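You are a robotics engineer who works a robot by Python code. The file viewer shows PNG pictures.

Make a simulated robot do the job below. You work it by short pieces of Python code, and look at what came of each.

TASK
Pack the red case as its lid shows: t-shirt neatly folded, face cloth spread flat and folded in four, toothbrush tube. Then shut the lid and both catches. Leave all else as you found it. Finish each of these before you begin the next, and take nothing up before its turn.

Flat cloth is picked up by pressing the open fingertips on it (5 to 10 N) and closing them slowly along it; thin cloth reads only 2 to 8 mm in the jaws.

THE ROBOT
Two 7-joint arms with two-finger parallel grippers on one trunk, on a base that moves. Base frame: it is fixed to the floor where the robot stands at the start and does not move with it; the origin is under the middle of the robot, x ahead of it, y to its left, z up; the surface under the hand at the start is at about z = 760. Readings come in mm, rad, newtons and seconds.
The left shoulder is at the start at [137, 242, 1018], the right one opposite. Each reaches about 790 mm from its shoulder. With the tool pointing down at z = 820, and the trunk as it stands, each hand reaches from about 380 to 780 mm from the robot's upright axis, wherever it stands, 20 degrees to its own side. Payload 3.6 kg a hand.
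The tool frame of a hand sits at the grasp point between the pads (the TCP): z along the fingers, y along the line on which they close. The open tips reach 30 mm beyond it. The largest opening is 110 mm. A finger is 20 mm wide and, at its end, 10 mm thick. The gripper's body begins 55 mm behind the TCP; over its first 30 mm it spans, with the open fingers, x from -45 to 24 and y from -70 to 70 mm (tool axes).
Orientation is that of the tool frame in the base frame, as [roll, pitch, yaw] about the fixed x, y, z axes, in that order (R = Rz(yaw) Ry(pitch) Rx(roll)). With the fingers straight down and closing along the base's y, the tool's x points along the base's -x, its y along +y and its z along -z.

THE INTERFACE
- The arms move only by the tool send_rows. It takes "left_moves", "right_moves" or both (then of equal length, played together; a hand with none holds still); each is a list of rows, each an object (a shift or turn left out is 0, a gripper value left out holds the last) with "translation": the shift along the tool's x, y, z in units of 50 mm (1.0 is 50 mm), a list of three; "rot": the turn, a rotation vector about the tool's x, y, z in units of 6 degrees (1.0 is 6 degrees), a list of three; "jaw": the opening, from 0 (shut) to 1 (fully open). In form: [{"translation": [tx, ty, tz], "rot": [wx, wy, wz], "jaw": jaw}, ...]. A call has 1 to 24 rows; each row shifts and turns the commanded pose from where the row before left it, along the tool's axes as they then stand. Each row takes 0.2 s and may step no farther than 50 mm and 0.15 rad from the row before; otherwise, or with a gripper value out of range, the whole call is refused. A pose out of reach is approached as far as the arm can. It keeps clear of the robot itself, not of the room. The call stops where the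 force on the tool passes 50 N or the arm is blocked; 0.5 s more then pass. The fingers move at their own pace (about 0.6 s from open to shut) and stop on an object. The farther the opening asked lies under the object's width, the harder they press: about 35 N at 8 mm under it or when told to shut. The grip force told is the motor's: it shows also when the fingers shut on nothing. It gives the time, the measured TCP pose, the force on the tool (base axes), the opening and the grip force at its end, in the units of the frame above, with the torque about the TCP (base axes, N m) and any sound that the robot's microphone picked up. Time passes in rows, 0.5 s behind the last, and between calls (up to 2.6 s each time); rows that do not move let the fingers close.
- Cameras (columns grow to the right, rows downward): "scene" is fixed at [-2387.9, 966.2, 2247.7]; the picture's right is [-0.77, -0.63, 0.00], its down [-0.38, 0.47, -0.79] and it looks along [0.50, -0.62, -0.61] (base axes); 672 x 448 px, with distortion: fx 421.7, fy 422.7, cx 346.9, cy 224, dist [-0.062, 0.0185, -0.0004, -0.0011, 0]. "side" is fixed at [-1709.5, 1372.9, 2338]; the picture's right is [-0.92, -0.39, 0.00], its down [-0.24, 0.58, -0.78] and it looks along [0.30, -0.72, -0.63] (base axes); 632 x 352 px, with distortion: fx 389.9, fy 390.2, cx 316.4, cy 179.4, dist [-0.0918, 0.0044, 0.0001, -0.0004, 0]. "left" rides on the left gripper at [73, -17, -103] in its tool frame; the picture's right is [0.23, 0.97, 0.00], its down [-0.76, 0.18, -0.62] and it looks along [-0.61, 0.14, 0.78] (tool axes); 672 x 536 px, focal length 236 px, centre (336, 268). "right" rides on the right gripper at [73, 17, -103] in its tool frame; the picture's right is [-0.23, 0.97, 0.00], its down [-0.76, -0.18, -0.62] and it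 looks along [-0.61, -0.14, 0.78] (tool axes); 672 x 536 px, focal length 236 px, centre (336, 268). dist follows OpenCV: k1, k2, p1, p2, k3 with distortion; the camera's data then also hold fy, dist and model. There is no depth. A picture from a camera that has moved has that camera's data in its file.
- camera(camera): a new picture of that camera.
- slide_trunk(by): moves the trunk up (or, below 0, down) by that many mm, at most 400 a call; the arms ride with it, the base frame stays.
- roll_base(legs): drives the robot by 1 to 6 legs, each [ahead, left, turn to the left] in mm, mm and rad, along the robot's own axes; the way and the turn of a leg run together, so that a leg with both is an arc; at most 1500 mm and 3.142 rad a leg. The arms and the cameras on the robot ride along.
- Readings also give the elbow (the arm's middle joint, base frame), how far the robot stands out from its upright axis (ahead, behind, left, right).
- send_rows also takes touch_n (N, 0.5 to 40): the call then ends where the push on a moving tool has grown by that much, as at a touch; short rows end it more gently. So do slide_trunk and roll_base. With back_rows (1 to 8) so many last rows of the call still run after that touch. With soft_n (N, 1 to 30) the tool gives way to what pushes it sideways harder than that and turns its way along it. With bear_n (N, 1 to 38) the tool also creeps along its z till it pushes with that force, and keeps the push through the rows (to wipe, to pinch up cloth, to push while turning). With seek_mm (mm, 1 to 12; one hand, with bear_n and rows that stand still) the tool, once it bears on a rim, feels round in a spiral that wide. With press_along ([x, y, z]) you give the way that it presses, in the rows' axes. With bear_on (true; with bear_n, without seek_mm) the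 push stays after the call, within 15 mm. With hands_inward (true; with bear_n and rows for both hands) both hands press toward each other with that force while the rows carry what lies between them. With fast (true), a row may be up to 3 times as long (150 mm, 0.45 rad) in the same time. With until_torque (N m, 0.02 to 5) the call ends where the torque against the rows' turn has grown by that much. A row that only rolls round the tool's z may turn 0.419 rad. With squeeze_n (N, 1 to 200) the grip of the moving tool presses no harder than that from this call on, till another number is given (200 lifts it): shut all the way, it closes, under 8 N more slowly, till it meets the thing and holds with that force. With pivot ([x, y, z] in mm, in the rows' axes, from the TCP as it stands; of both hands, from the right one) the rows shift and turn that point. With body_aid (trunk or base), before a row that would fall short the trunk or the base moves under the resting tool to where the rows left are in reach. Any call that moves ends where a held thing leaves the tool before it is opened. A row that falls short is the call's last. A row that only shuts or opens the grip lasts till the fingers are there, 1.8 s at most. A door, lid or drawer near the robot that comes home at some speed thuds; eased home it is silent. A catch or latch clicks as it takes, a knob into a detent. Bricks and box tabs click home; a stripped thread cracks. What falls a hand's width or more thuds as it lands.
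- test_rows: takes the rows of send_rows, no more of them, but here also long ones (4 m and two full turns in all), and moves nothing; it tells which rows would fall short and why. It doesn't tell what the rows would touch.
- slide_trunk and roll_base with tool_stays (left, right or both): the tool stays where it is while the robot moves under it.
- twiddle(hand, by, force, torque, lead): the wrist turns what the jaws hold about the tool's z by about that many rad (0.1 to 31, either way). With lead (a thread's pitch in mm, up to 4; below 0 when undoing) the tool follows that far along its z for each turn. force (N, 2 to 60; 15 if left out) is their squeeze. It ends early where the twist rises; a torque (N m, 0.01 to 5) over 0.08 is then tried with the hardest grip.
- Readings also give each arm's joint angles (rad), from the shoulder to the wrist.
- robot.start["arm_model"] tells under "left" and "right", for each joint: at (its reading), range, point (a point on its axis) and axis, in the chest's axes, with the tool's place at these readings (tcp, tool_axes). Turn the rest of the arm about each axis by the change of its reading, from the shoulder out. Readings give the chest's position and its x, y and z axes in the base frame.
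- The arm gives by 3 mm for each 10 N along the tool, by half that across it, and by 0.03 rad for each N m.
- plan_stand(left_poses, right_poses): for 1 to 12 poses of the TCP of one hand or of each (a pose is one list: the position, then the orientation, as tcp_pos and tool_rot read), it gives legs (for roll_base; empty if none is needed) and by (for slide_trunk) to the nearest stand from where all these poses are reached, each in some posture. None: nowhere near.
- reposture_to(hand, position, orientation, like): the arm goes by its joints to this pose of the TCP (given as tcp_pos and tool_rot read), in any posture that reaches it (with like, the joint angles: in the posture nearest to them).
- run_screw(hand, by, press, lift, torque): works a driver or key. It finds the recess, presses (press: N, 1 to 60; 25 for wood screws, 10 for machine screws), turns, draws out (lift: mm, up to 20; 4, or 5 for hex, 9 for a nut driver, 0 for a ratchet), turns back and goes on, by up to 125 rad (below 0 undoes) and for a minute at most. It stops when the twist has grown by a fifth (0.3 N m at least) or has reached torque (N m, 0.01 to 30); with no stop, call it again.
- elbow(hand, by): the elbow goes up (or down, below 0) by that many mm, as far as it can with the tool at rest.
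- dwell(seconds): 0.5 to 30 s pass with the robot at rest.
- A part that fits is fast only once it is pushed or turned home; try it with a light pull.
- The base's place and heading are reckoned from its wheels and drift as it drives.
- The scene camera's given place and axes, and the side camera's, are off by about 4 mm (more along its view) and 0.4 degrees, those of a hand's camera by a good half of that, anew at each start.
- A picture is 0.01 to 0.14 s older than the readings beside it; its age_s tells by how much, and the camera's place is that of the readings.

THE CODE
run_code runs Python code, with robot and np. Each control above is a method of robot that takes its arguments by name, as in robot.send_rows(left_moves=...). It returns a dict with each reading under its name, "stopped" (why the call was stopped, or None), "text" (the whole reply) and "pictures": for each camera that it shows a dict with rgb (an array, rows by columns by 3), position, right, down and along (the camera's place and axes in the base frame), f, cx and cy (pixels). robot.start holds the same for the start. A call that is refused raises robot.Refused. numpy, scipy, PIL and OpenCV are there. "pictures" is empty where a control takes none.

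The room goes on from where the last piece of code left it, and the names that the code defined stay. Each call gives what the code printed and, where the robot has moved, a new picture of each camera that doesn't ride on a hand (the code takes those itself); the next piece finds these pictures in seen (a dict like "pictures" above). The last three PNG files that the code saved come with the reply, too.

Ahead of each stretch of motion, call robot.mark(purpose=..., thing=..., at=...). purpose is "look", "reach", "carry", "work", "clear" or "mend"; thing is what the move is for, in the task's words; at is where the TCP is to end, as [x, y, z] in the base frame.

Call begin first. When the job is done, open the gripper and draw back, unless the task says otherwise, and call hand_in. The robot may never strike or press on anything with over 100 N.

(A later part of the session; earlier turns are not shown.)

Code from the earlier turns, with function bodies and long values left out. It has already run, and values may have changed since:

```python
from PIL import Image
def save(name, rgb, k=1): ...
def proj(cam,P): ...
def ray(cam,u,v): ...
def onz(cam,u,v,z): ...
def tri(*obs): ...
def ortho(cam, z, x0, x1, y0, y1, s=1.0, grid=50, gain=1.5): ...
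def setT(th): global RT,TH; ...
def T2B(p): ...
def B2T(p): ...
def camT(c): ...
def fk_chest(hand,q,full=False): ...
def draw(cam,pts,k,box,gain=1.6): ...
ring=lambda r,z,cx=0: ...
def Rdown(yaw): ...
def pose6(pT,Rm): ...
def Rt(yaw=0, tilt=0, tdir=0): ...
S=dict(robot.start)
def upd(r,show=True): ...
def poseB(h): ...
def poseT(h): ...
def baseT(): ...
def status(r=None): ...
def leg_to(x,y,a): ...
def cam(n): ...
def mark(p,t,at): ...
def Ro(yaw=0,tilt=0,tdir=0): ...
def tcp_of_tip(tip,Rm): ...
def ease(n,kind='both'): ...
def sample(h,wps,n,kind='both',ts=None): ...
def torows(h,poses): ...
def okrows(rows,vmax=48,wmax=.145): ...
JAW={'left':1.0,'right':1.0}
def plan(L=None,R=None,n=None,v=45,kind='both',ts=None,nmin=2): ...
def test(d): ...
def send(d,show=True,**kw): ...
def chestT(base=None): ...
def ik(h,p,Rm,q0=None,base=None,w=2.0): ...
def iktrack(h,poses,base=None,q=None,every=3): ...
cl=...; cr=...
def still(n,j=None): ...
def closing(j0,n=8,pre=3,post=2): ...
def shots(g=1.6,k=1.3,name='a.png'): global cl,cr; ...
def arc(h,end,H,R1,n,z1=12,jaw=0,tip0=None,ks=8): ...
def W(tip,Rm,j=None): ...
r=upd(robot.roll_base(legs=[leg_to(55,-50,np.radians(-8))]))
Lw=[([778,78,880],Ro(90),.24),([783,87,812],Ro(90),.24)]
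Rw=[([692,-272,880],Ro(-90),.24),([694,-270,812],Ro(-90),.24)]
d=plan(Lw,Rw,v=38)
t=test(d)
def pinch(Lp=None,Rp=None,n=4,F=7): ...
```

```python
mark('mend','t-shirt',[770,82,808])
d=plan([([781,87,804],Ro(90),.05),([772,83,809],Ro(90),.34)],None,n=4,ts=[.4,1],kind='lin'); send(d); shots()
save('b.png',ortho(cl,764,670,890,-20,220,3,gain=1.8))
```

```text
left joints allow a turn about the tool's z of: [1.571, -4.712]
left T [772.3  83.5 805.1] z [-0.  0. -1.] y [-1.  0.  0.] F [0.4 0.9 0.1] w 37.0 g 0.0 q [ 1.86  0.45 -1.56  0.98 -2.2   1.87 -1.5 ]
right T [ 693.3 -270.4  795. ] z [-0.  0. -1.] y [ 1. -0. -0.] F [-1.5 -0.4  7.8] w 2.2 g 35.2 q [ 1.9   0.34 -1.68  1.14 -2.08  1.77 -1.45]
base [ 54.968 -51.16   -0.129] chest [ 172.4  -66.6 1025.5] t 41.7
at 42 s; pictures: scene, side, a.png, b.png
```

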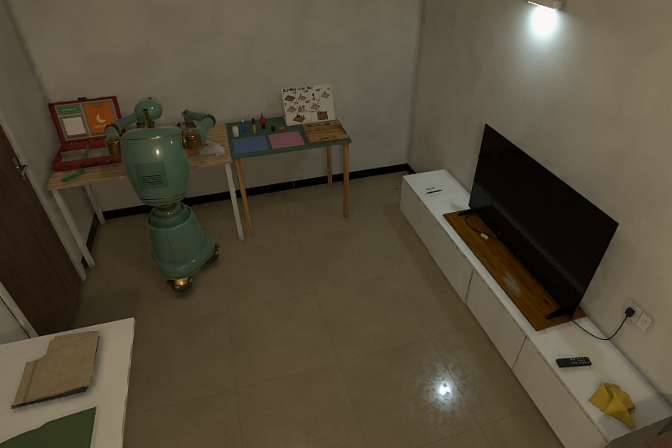

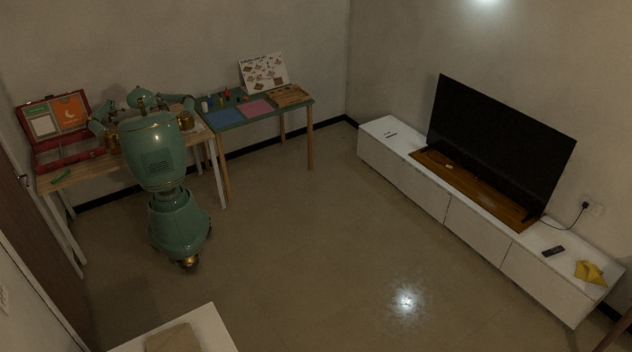

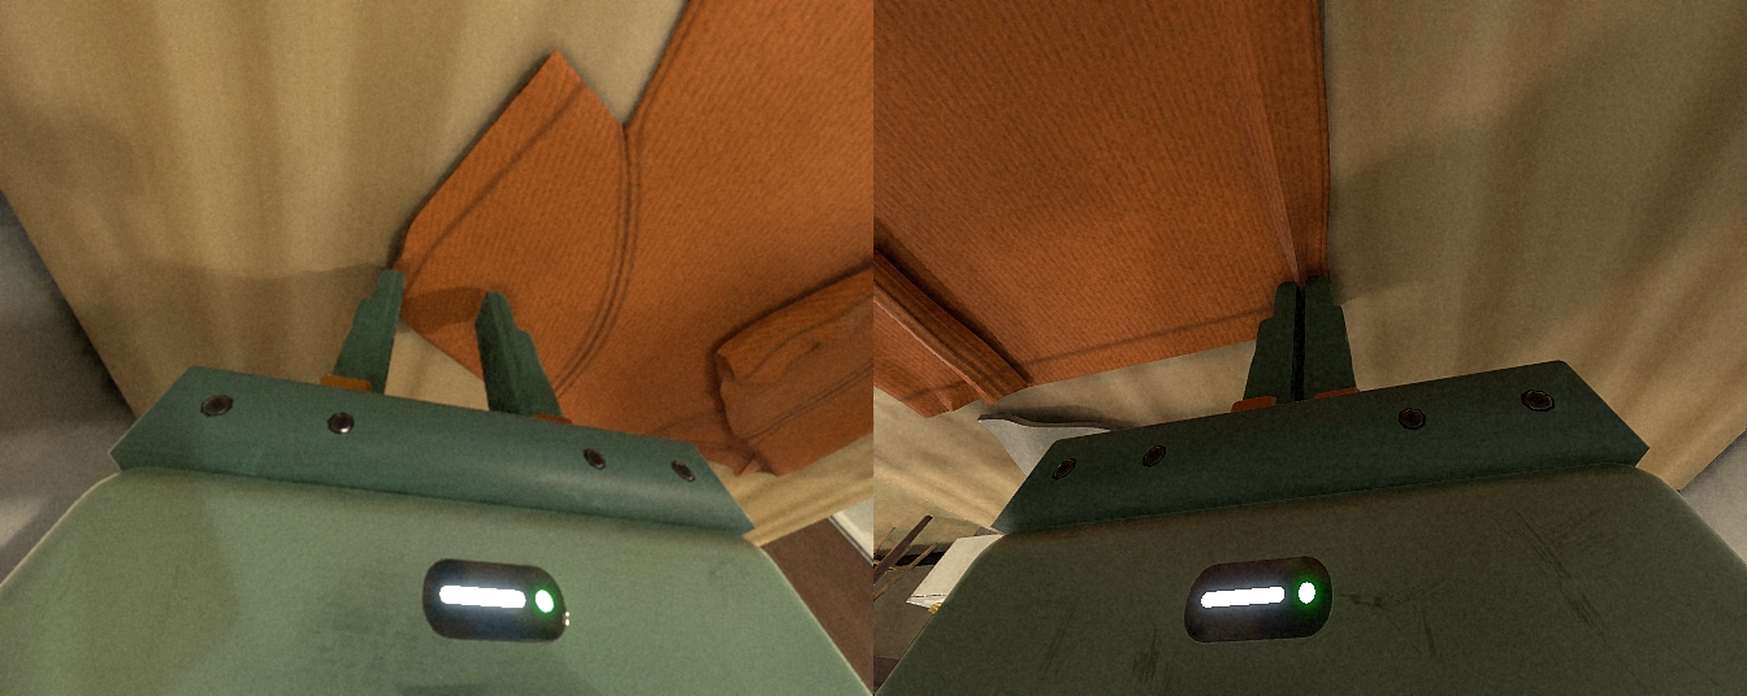

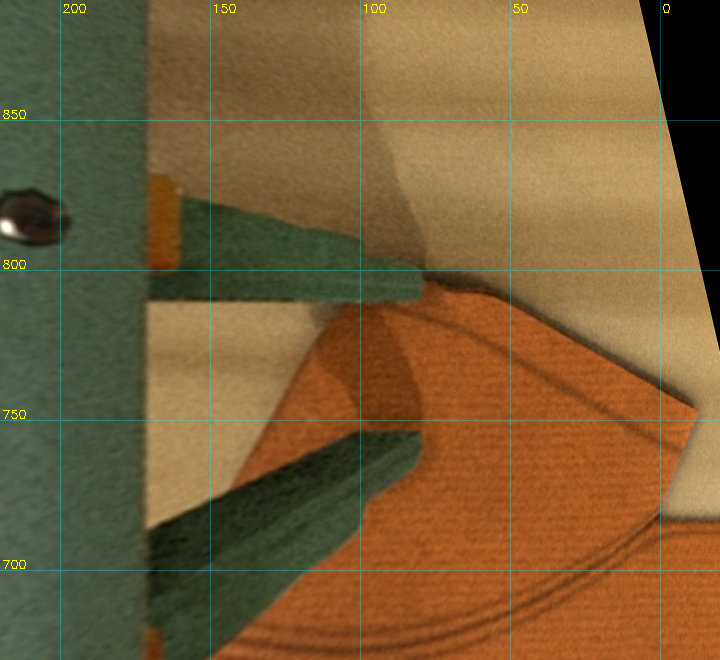

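```python
mark('mend','t-shirt',[763,82,793])
pinch(([763,82,798],),None,n=6)
shots()
save('b.png',np.hstack([ortho(cl,764,560,860,-20,220,3,gain=1.8),ortho(cr,764,450,750,-400,-160,3,gain=1.8)]))
```

```text
touch [('left', array([764.3,  81.7, 792.8]), [2.0, 0.2, 8.6])]
left joints allow a turn about the tool's z of: [1.571, -4.712]
left T [763.6  81.4 792.9] z [ 0. -0. -1.] y [-1.  0. -0.] F [1.2 0.6 6.3] w 3.0 g 34.4 q [ 1.83  0.48 -1.55  1.05 -2.2   1.84 -1.45]
right T [ 693.2 -270.4  795. ] z [ 0. -0. -1.] y [ 1. -0.  0.] F [-1.  -0.3  7.5] w 2.2 g 34.8 q [ 1.9   0.34 -1.68  1.14 -2.08  1.76 -1.45]
base [ 54.968 -51.16   -0.129] chest [ 172.1  -66.7 1025.6] t 46.0
at 46 s; pictures: scene, side, a.png, b.png
```

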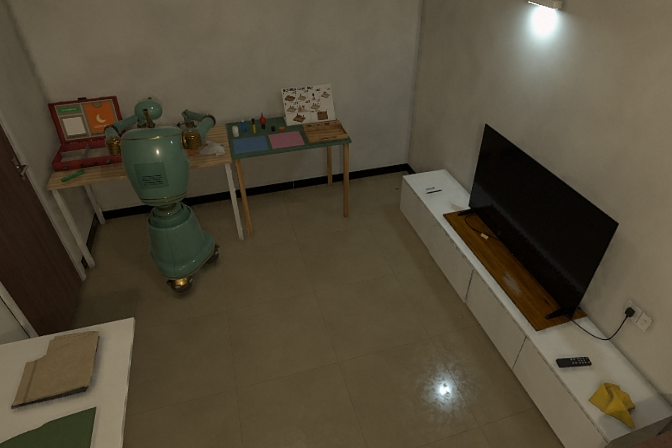

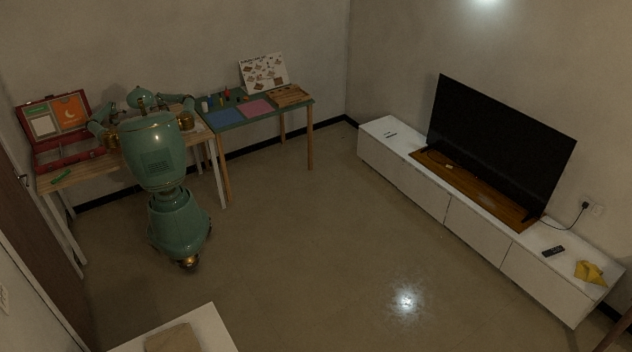

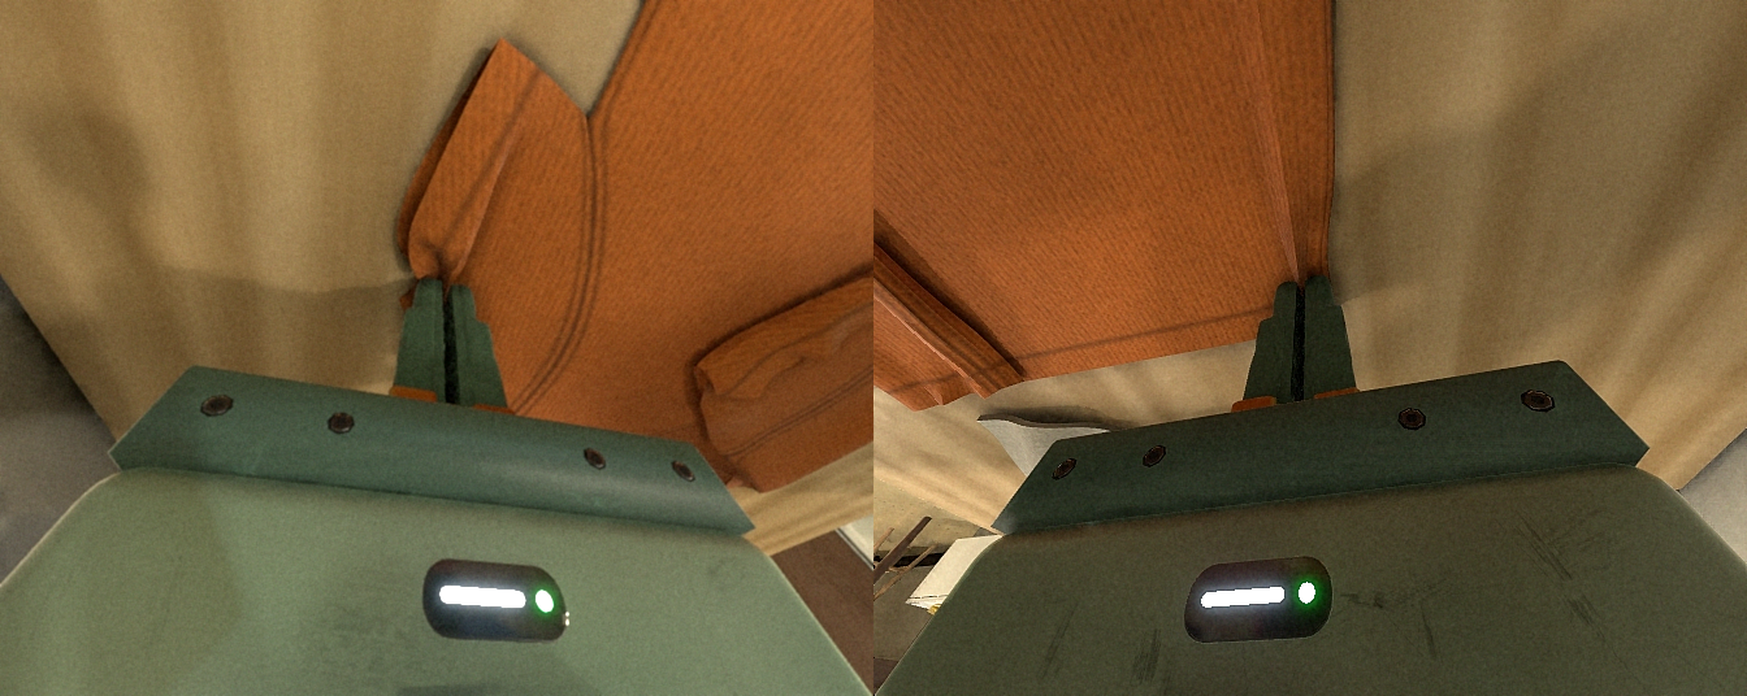

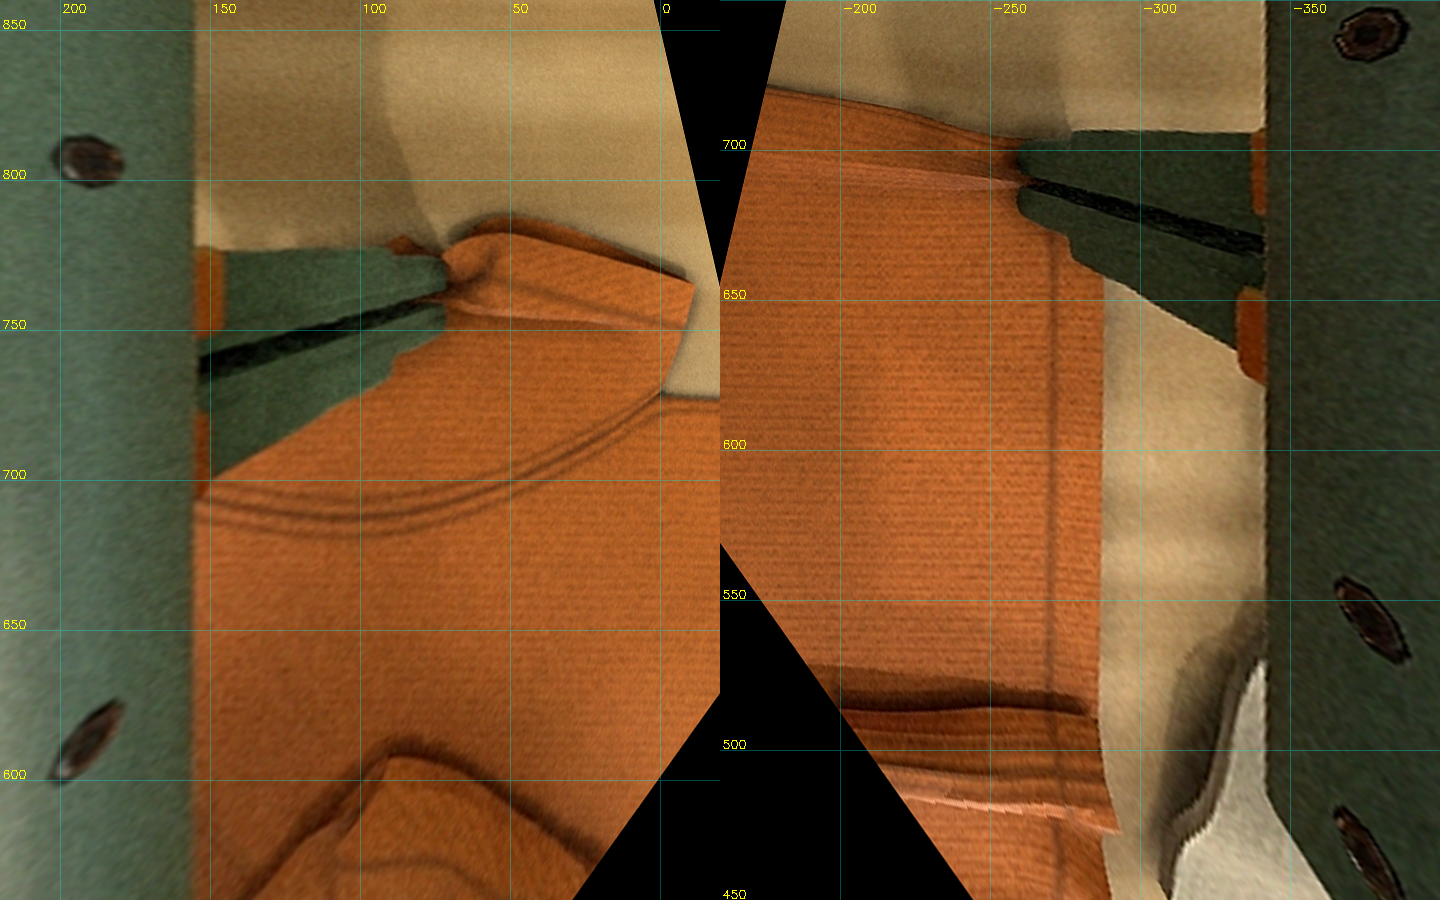

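```python
PL=arc('left',(519,82),92,Ro(90,13,0),14,z1=24); PR=arc('right',(587,-271),42,Ro(-90,32,0),14,z1=16)
d={'left_moves':torows('left',PL),'right_moves':torows('right',PR)}
print(okrows(d['left_moves']),okrows(d['right_moves'])); t=test(d)
if 'every row' in t['text'] and okrows(d['left_moves']):
    mark('work','t-shirt',PL[-1][0]); send(d); shots()
    save('b.png',np.hstack([ortho(cl,768,380,750,-100,300,2,gain=1.8),ortho(cr,768,380,750,-400,0,2,gain=1.8)]))
```

```text
True True
14 rows: every row is in reach
left joints allow a turn about the tool's z of: [2.967, -3.84]|right joints allow a turn about the tool's z of: [3.84, -3.142]
left T [512.1  82.2 814.3] z [ 0.21 -0.   -0.98] y [-0.98  0.01 -0.21] F [ 0.3  0.4 -0.1] w 2.8 g 34.4 q [ 1.81  0.93 -1.55  2.44 -2.5   1.94 -0.57]
right T [ 571.1 -271.8  800.9] z [ 0.53 -0.   -0.85] y [0.85 0.01 0.53] F [0.  0.1 0.2] w 2.0 g 35.3 q [ 1.85  0.79 -1.72  2.22 -2.74  1.59 -0.63]
base [ 54.968 -51.16   -0.129] chest [ 172.9  -66.9 1025.4] t 49.2
at 49 s; pictures: scene, side, a.png, b.png
```

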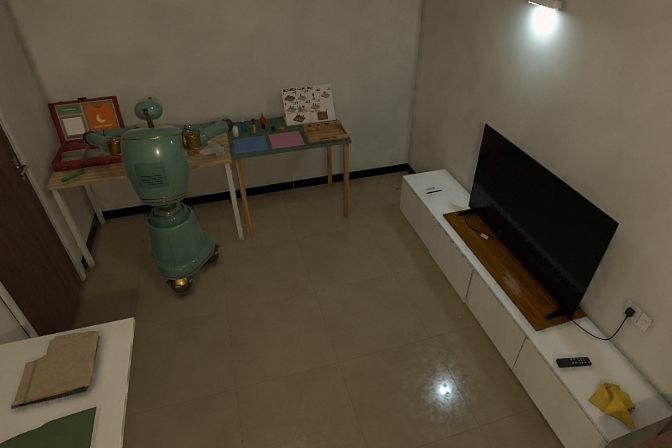

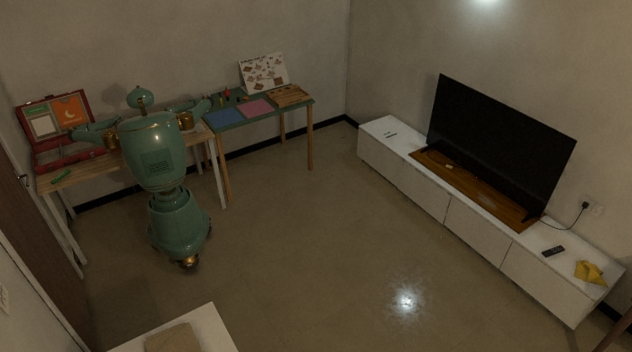

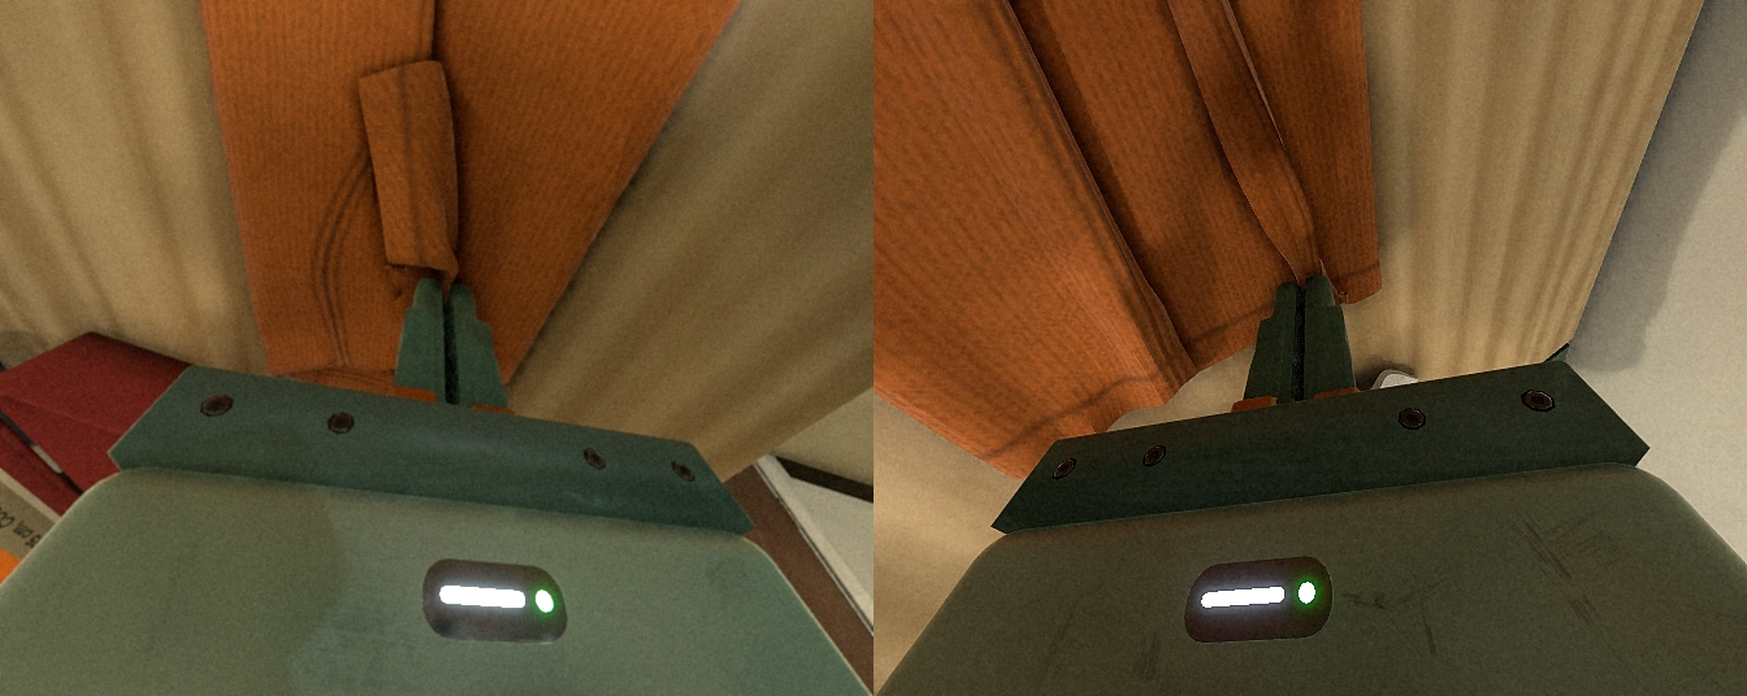

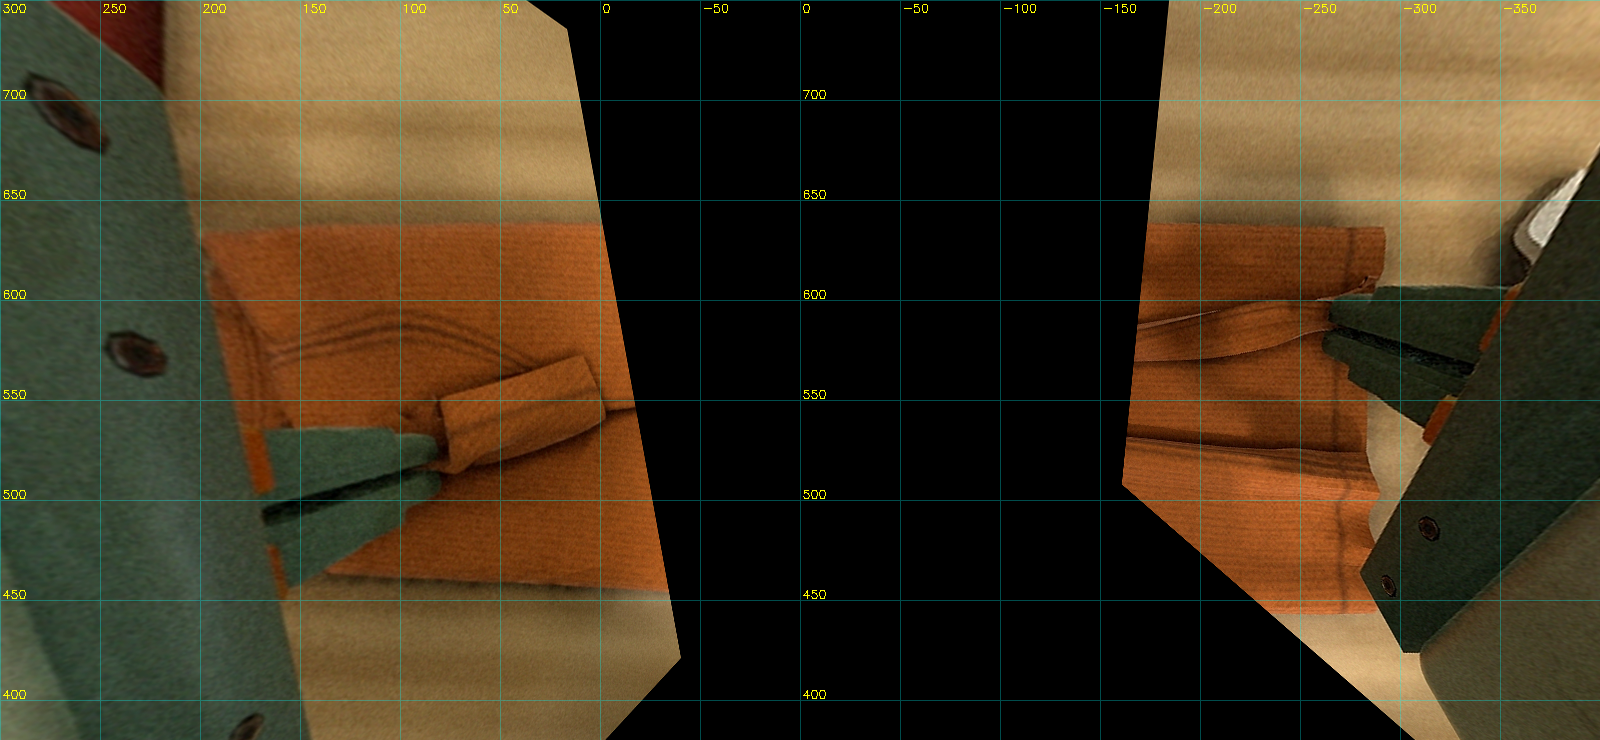

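```python
im=np.clip(cl['rgb'][370:470,0:80]*2.2,0,255).astype(np.uint8)
Image.fromarray(im).resize((800,1000),Image.LANCZOS).rotate(-130,expand=True,resample=Image.BICUBIC).save('a.png')
# lid geometry from the fixed cameras
cs=cam('scene'); cd=cam('side')
def avg(n,k=8):
    c=cam(n); c['rgb']=np.mean([c['rgb']]+[cam(n)['rgb'] for _ in range(k-1)],0); return c
cs=avg('scene'); cd=avg('side')
save('b.png',np.hstack([draw(cd,[],8,(5,80,110,190),1.8),draw(cs,[],8,(40,85,145,195),1.8)]))
```

```text
at 49 s; pictures: a.png, b.png
```

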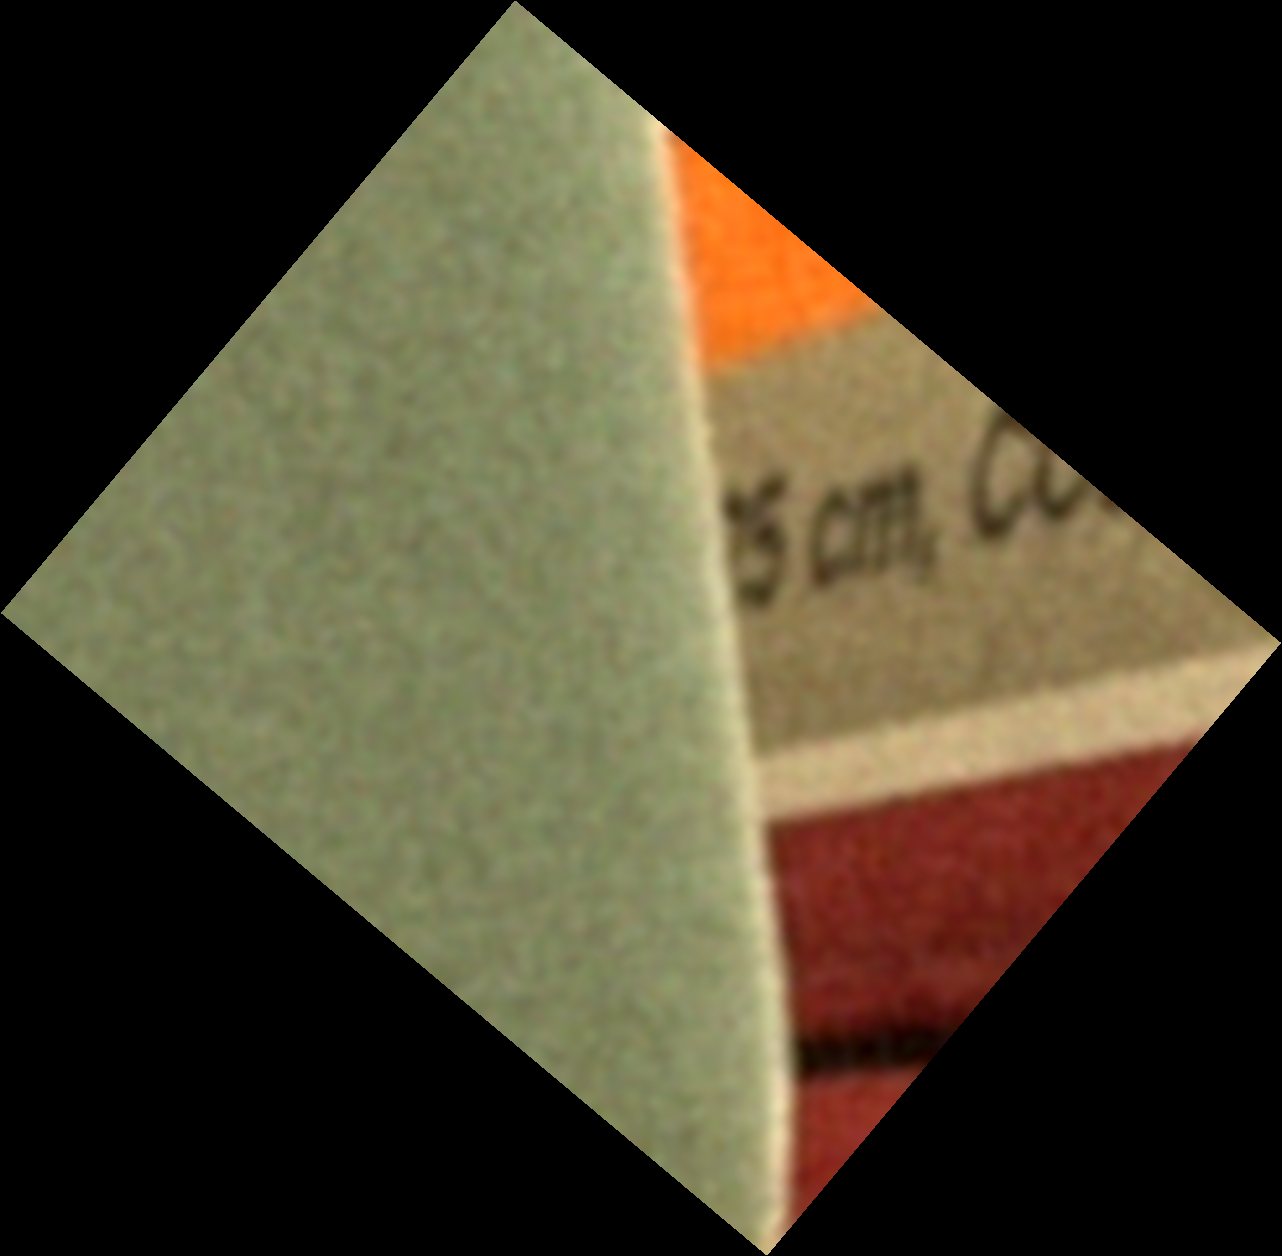

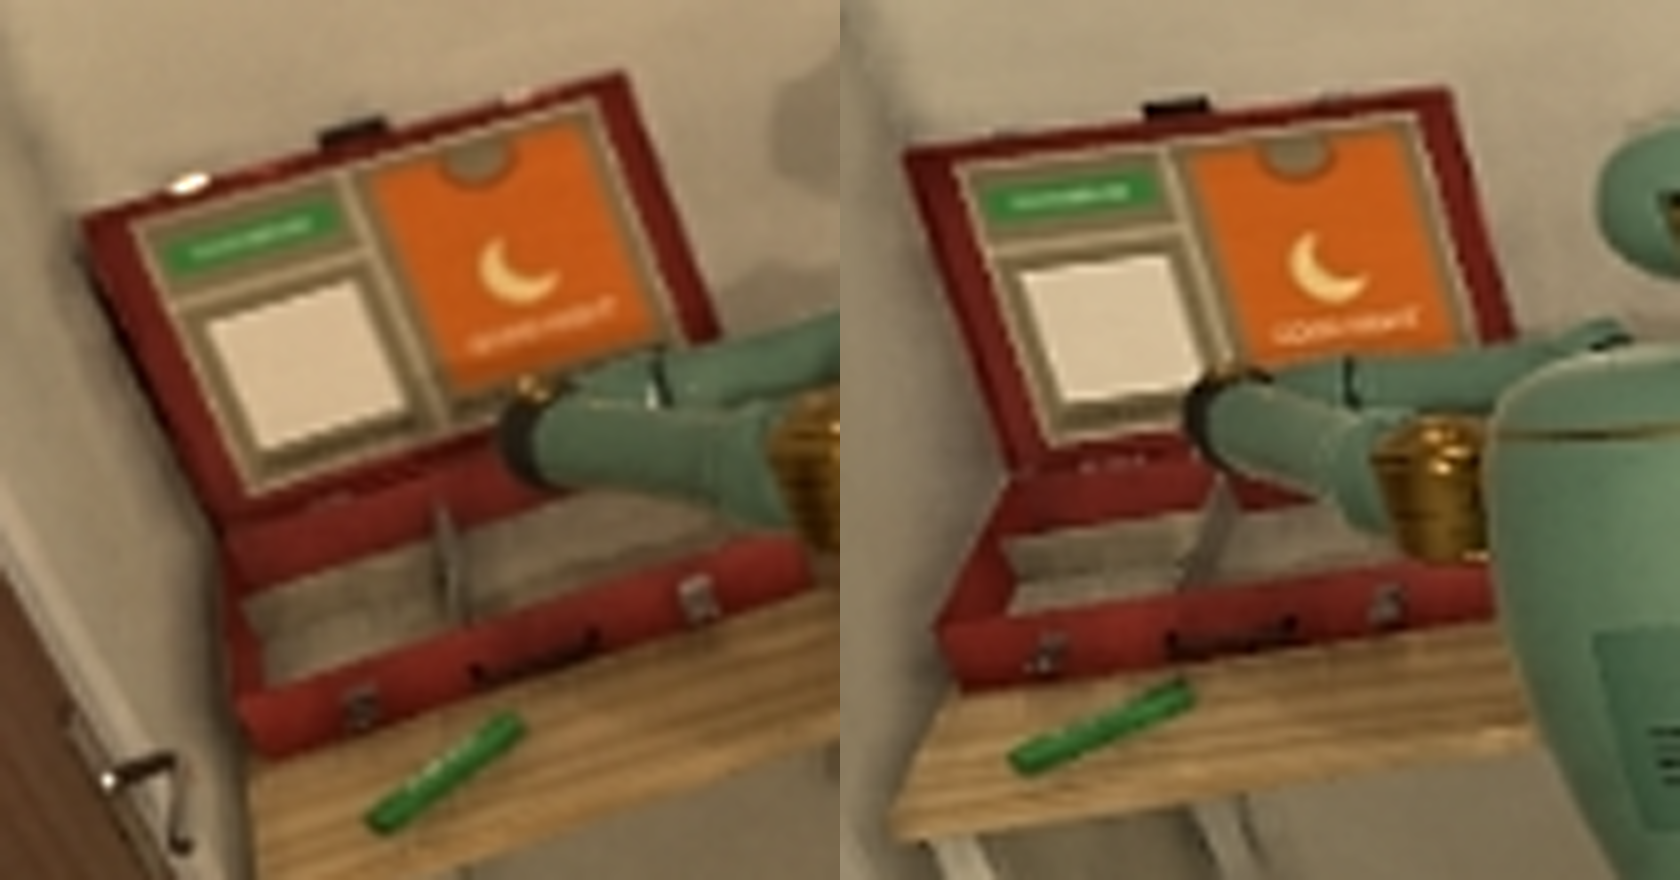

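```python
def fx(u,v): return (cd,5+u/8,80+v/8)
def fs(u,v): return (cs,40+(u-840)/8,85+v/8)
for nm,a,b in [('lid TL',(78,216),(902,152)),('lid TR',(624,70),(1449,88)),('pic TL',(132,224),(953,164)),('pic TR',(598,98),(1416,113)),('pic BL',(250,497),(1053,445)),('case FL top',(238,697),(937,627)),('case FL bot',(268,761),(960,693)),('tab',(352,128),(1177,104)),('tube a',(378,822),(1020,762)),('tube b',(517,722),(1187,690)),('table FL',(262,900),(895,828))]:
    P,e=tri(fx(*a),fs(*b)); print(nm,np.round(P),np.round(e,1))
def camof(h,p,Rm):
    sg=1 if h=='left' else -1
    return dict(position=np.asarray(p)+Rm@np.array([73,-17*sg,-103.]),right=Rm@np.array([.2261*sg,.9741,0]),down=Rm@np.array([-.7617,.1765*sg,-.6235]),along=Rm@np.array([-.6072,.1414*sg,.7819]),f=236.3,cx=336,cy=268)
txt=np.array([[835,y,865] for y in (250,350,450,550,690)]+[[900,250,1100],[900,690,1100]],float)
for tip,Rm in [([620,250,930],Ro(45,50,30)),([640,280,930],Ro(30,55,25)),([660,300,920],Ro(60,55,30))]:
    p=tcp_of_tip(tip,Rm); c=camof('left',p,Rm); print(np.round(c['position']),np.round(proj(c,txt)).tolist(),np.round((txt-c['position'])@c['along']))
    print(ik('left',p,Rm)[:3])
```

```text
lid TL [ 743.  654. 1180.] [3.5 3.5]
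lid TR [ 766.  208. 1170.] [1.4 1.4]
pic TL [ 738.  617. 1164.] [1.8 1.8]
pic TR [ 743.  237. 1160.] [2.3 2.3]
pic BL [721. 626. 904.] [1.5 1.5]
case FL top [402. 656. 894.] [4.5 4.5]
case FL bot [389. 657. 837.] [4.3 4.3]
tab [ 759.  431. 1186.] [1.2 1.2]
tube a [255. 584. 832.] [3.6 3.6]
tube b [329. 466. 836.] [1.9 1.9]
table FL [235. 684. 806.] [8.8 8.8]
[513. 147. 965.] [[236.0, 166.0], [294.0, 205.0], [333.0, 231.0], [361.0, 250.0], [390.0, 269.0], [149.0, 321.0], [340.0, 343.0]] [302. 375. 448. 521. 623. 327. 648.]
(array([ 2.70912975,  1.18319979, -2.23368372,  2.46159661, -2.84234   ,
        2.04273988, -1.71853115]), np.float64(0.04237209252605589), np.float64(0.00010965360251422428))
[514. 196. 948.] [[240.0, 163.0], [310.0, 194.0], [360.0, 215.0], [397.0, 231.0], [435.0, 248.0], [192.0, 328.0], [388.0, 334.0]] [288. 347. 406. 465. 547. 349. 609.]
(array([ 2.94706   ,  1.25484516, -2.53350209,  2.42622741, -2.84234   ,
        1.78550775, -1.900388  ]), np.float64(6.147186267191115), np.float64(0.02632740163650341))
[564. 185. 951.] [[209.0, 88.0], [279.0, 167.0], [319.0, 213.0], [345.0, 242.0], [368.0, 268.0], [40.0, 272.0], [296.0, 334.0]] [213. 295. 377. 459. 574. 232. 593.]
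(array([ 2.89536585,  1.21383211, -2.54563   ,  2.32646887, -2.84234   ,
        1.76097075, -1.40992014]), np.float64(6.692043542431932), np.float64(0.03036915398987184))
at 49 s; pictures: none, as the robot has not moved
```

```python
Lw=[W([516,82,788],Ro(90,10,0),.22),W([495,82,787],Ro(90,3,0),.24),W([474,82,790],Ro(90,5,180),.24),W([480,85,835],Ro(90,5,180),.24),W([590,170,915],Ro(65,22,30),.24),W([670,275,930],Ro(45,48,32),.24)]
Rw=[W([585,-271,780],Ro(-90,24,0),.22),W([565,-271,778],Ro(-90,12,0),.24),W([542,-271,780],Ro(-90),.24),W([535,-271,825],Ro(-85),.24),W([525,-265,885],Ro(-45),.28),W([520,-260,900],Ro(0),.3)]
d=plan(Lw,Rw,n=24,ts=[.12,.22,.33,.45,.72,1],kind='lin'); print([okrows(v) for v in d.values()]); t=test(d)
if 'every row' in t['text'] and all(okrows(v) for v in d.values()):
    mark('look','lid of the red case',Lw[-1][0]); send(d); shots()
    cl=avg('left',10)
    save('b.png',np.clip(cl['rgb'][::-1,::-1][150:536,60:672]*1.6,0,255).astype(np.uint8),2.6)
```

```text
[True, True]
24 rows: every row is in reach
left joints allow a turn about the tool's z of: [1.396, -4.887]|right joints allow a turn about the tool's z of: [6.109, -0.349]
left T [650.2 264.2 952.1] z [ 0.63  0.4  -0.67] y [-0.65  0.74 -0.17] F [0.4 1.8 0.1] w 26.8 g 0.0 q [ 2.44  1.22 -1.96  2.25 -2.87  2.03 -1.93]
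right T [ 520.2 -260.   929.2] z [ 0.  0. -1.] y [0. 1. 0.] F [-0.2 -0.1  0.1] w 33.0 g 0.0 q [ 2.29  0.68 -1.7   1.98 -1.85  1.88 -2.59]
base [ 54.968 -51.16   -0.129] chest [ 173.   -66.7 1025.3] t 55.2
at 55 s; pictures: scene, side, a.png, b.png
```

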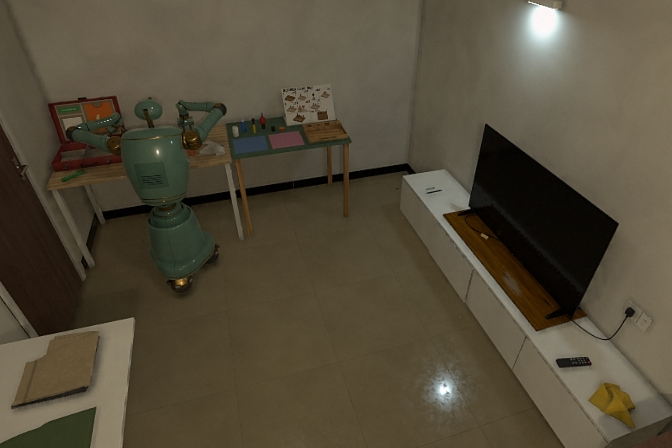

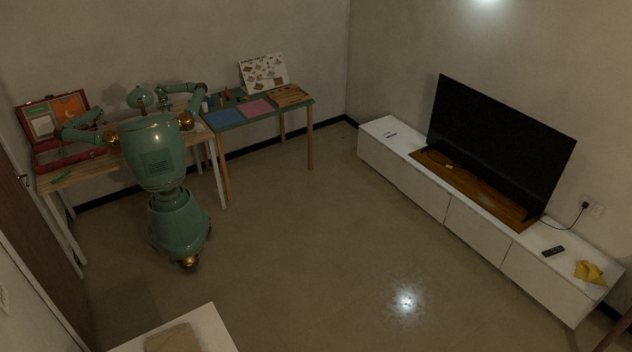

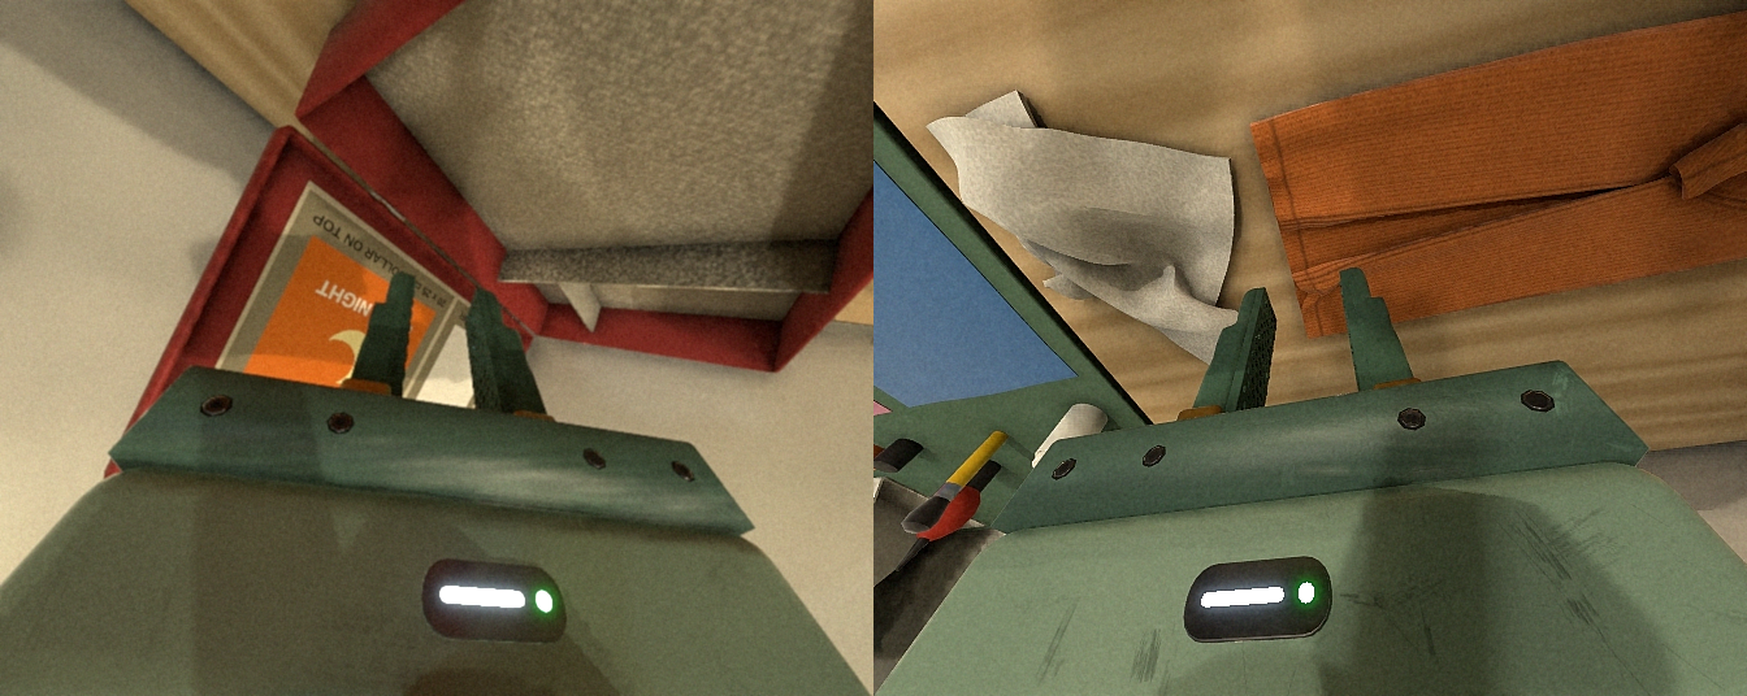

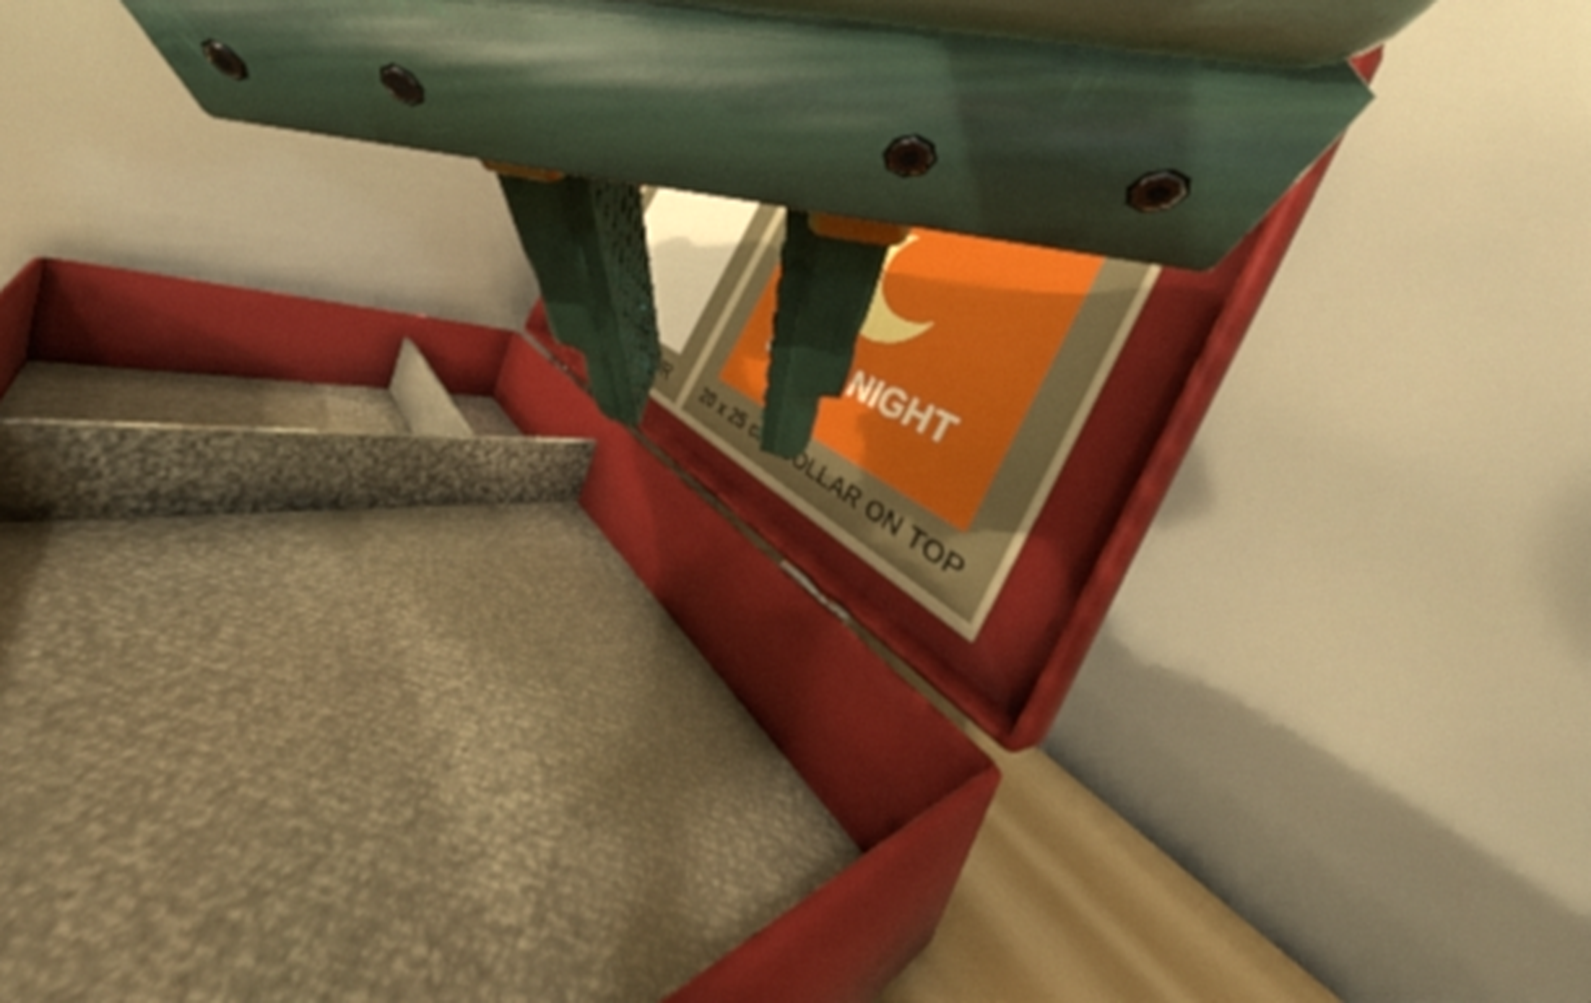

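```python
cr=avg('right',4)
clid=cl
save('a.png',ortho(cr,768,380,720,-560,220,2,gain=1.6))
save('b.png',np.hstack([ortho(cl,768,450,900,180,760,1.4,gain=1.7),ortho(cl,832,450,900,180,760,1.4,gain=1.7)]))
def pb(u,v): return (671.5+.5-60-u/2.6+60-0, 0)
def un(u,v): return (672-(60+u/2.6),536-(150+v/2.6))
for nm,top,bot in [('back right',(1000,772),(866,850)),('front left',(42,259),(27,360)),('back left',(516,331),(496,397)),('divider back',(597,441),(581,500))]:
    B=onz(cl,*un(*bot),768)
    zs=np.arange(790,860); e=[np.linalg.norm(onz(cl,*un(*top),z)[:2]-B[:2]) for z in zs]; z=zs[np.argmin(e)]
    print(nm,np.round(B),z,round(min(e),1))
```

```text
back right [802. 253. 768.] 829 28.8
front left [511. 685. 768.] 831 3.2
back left [804. 692. 768.] 833 0.7
divider back [804. 511. 768.] 812 2.7
at 55 s; pictures: a.png, b.png
```

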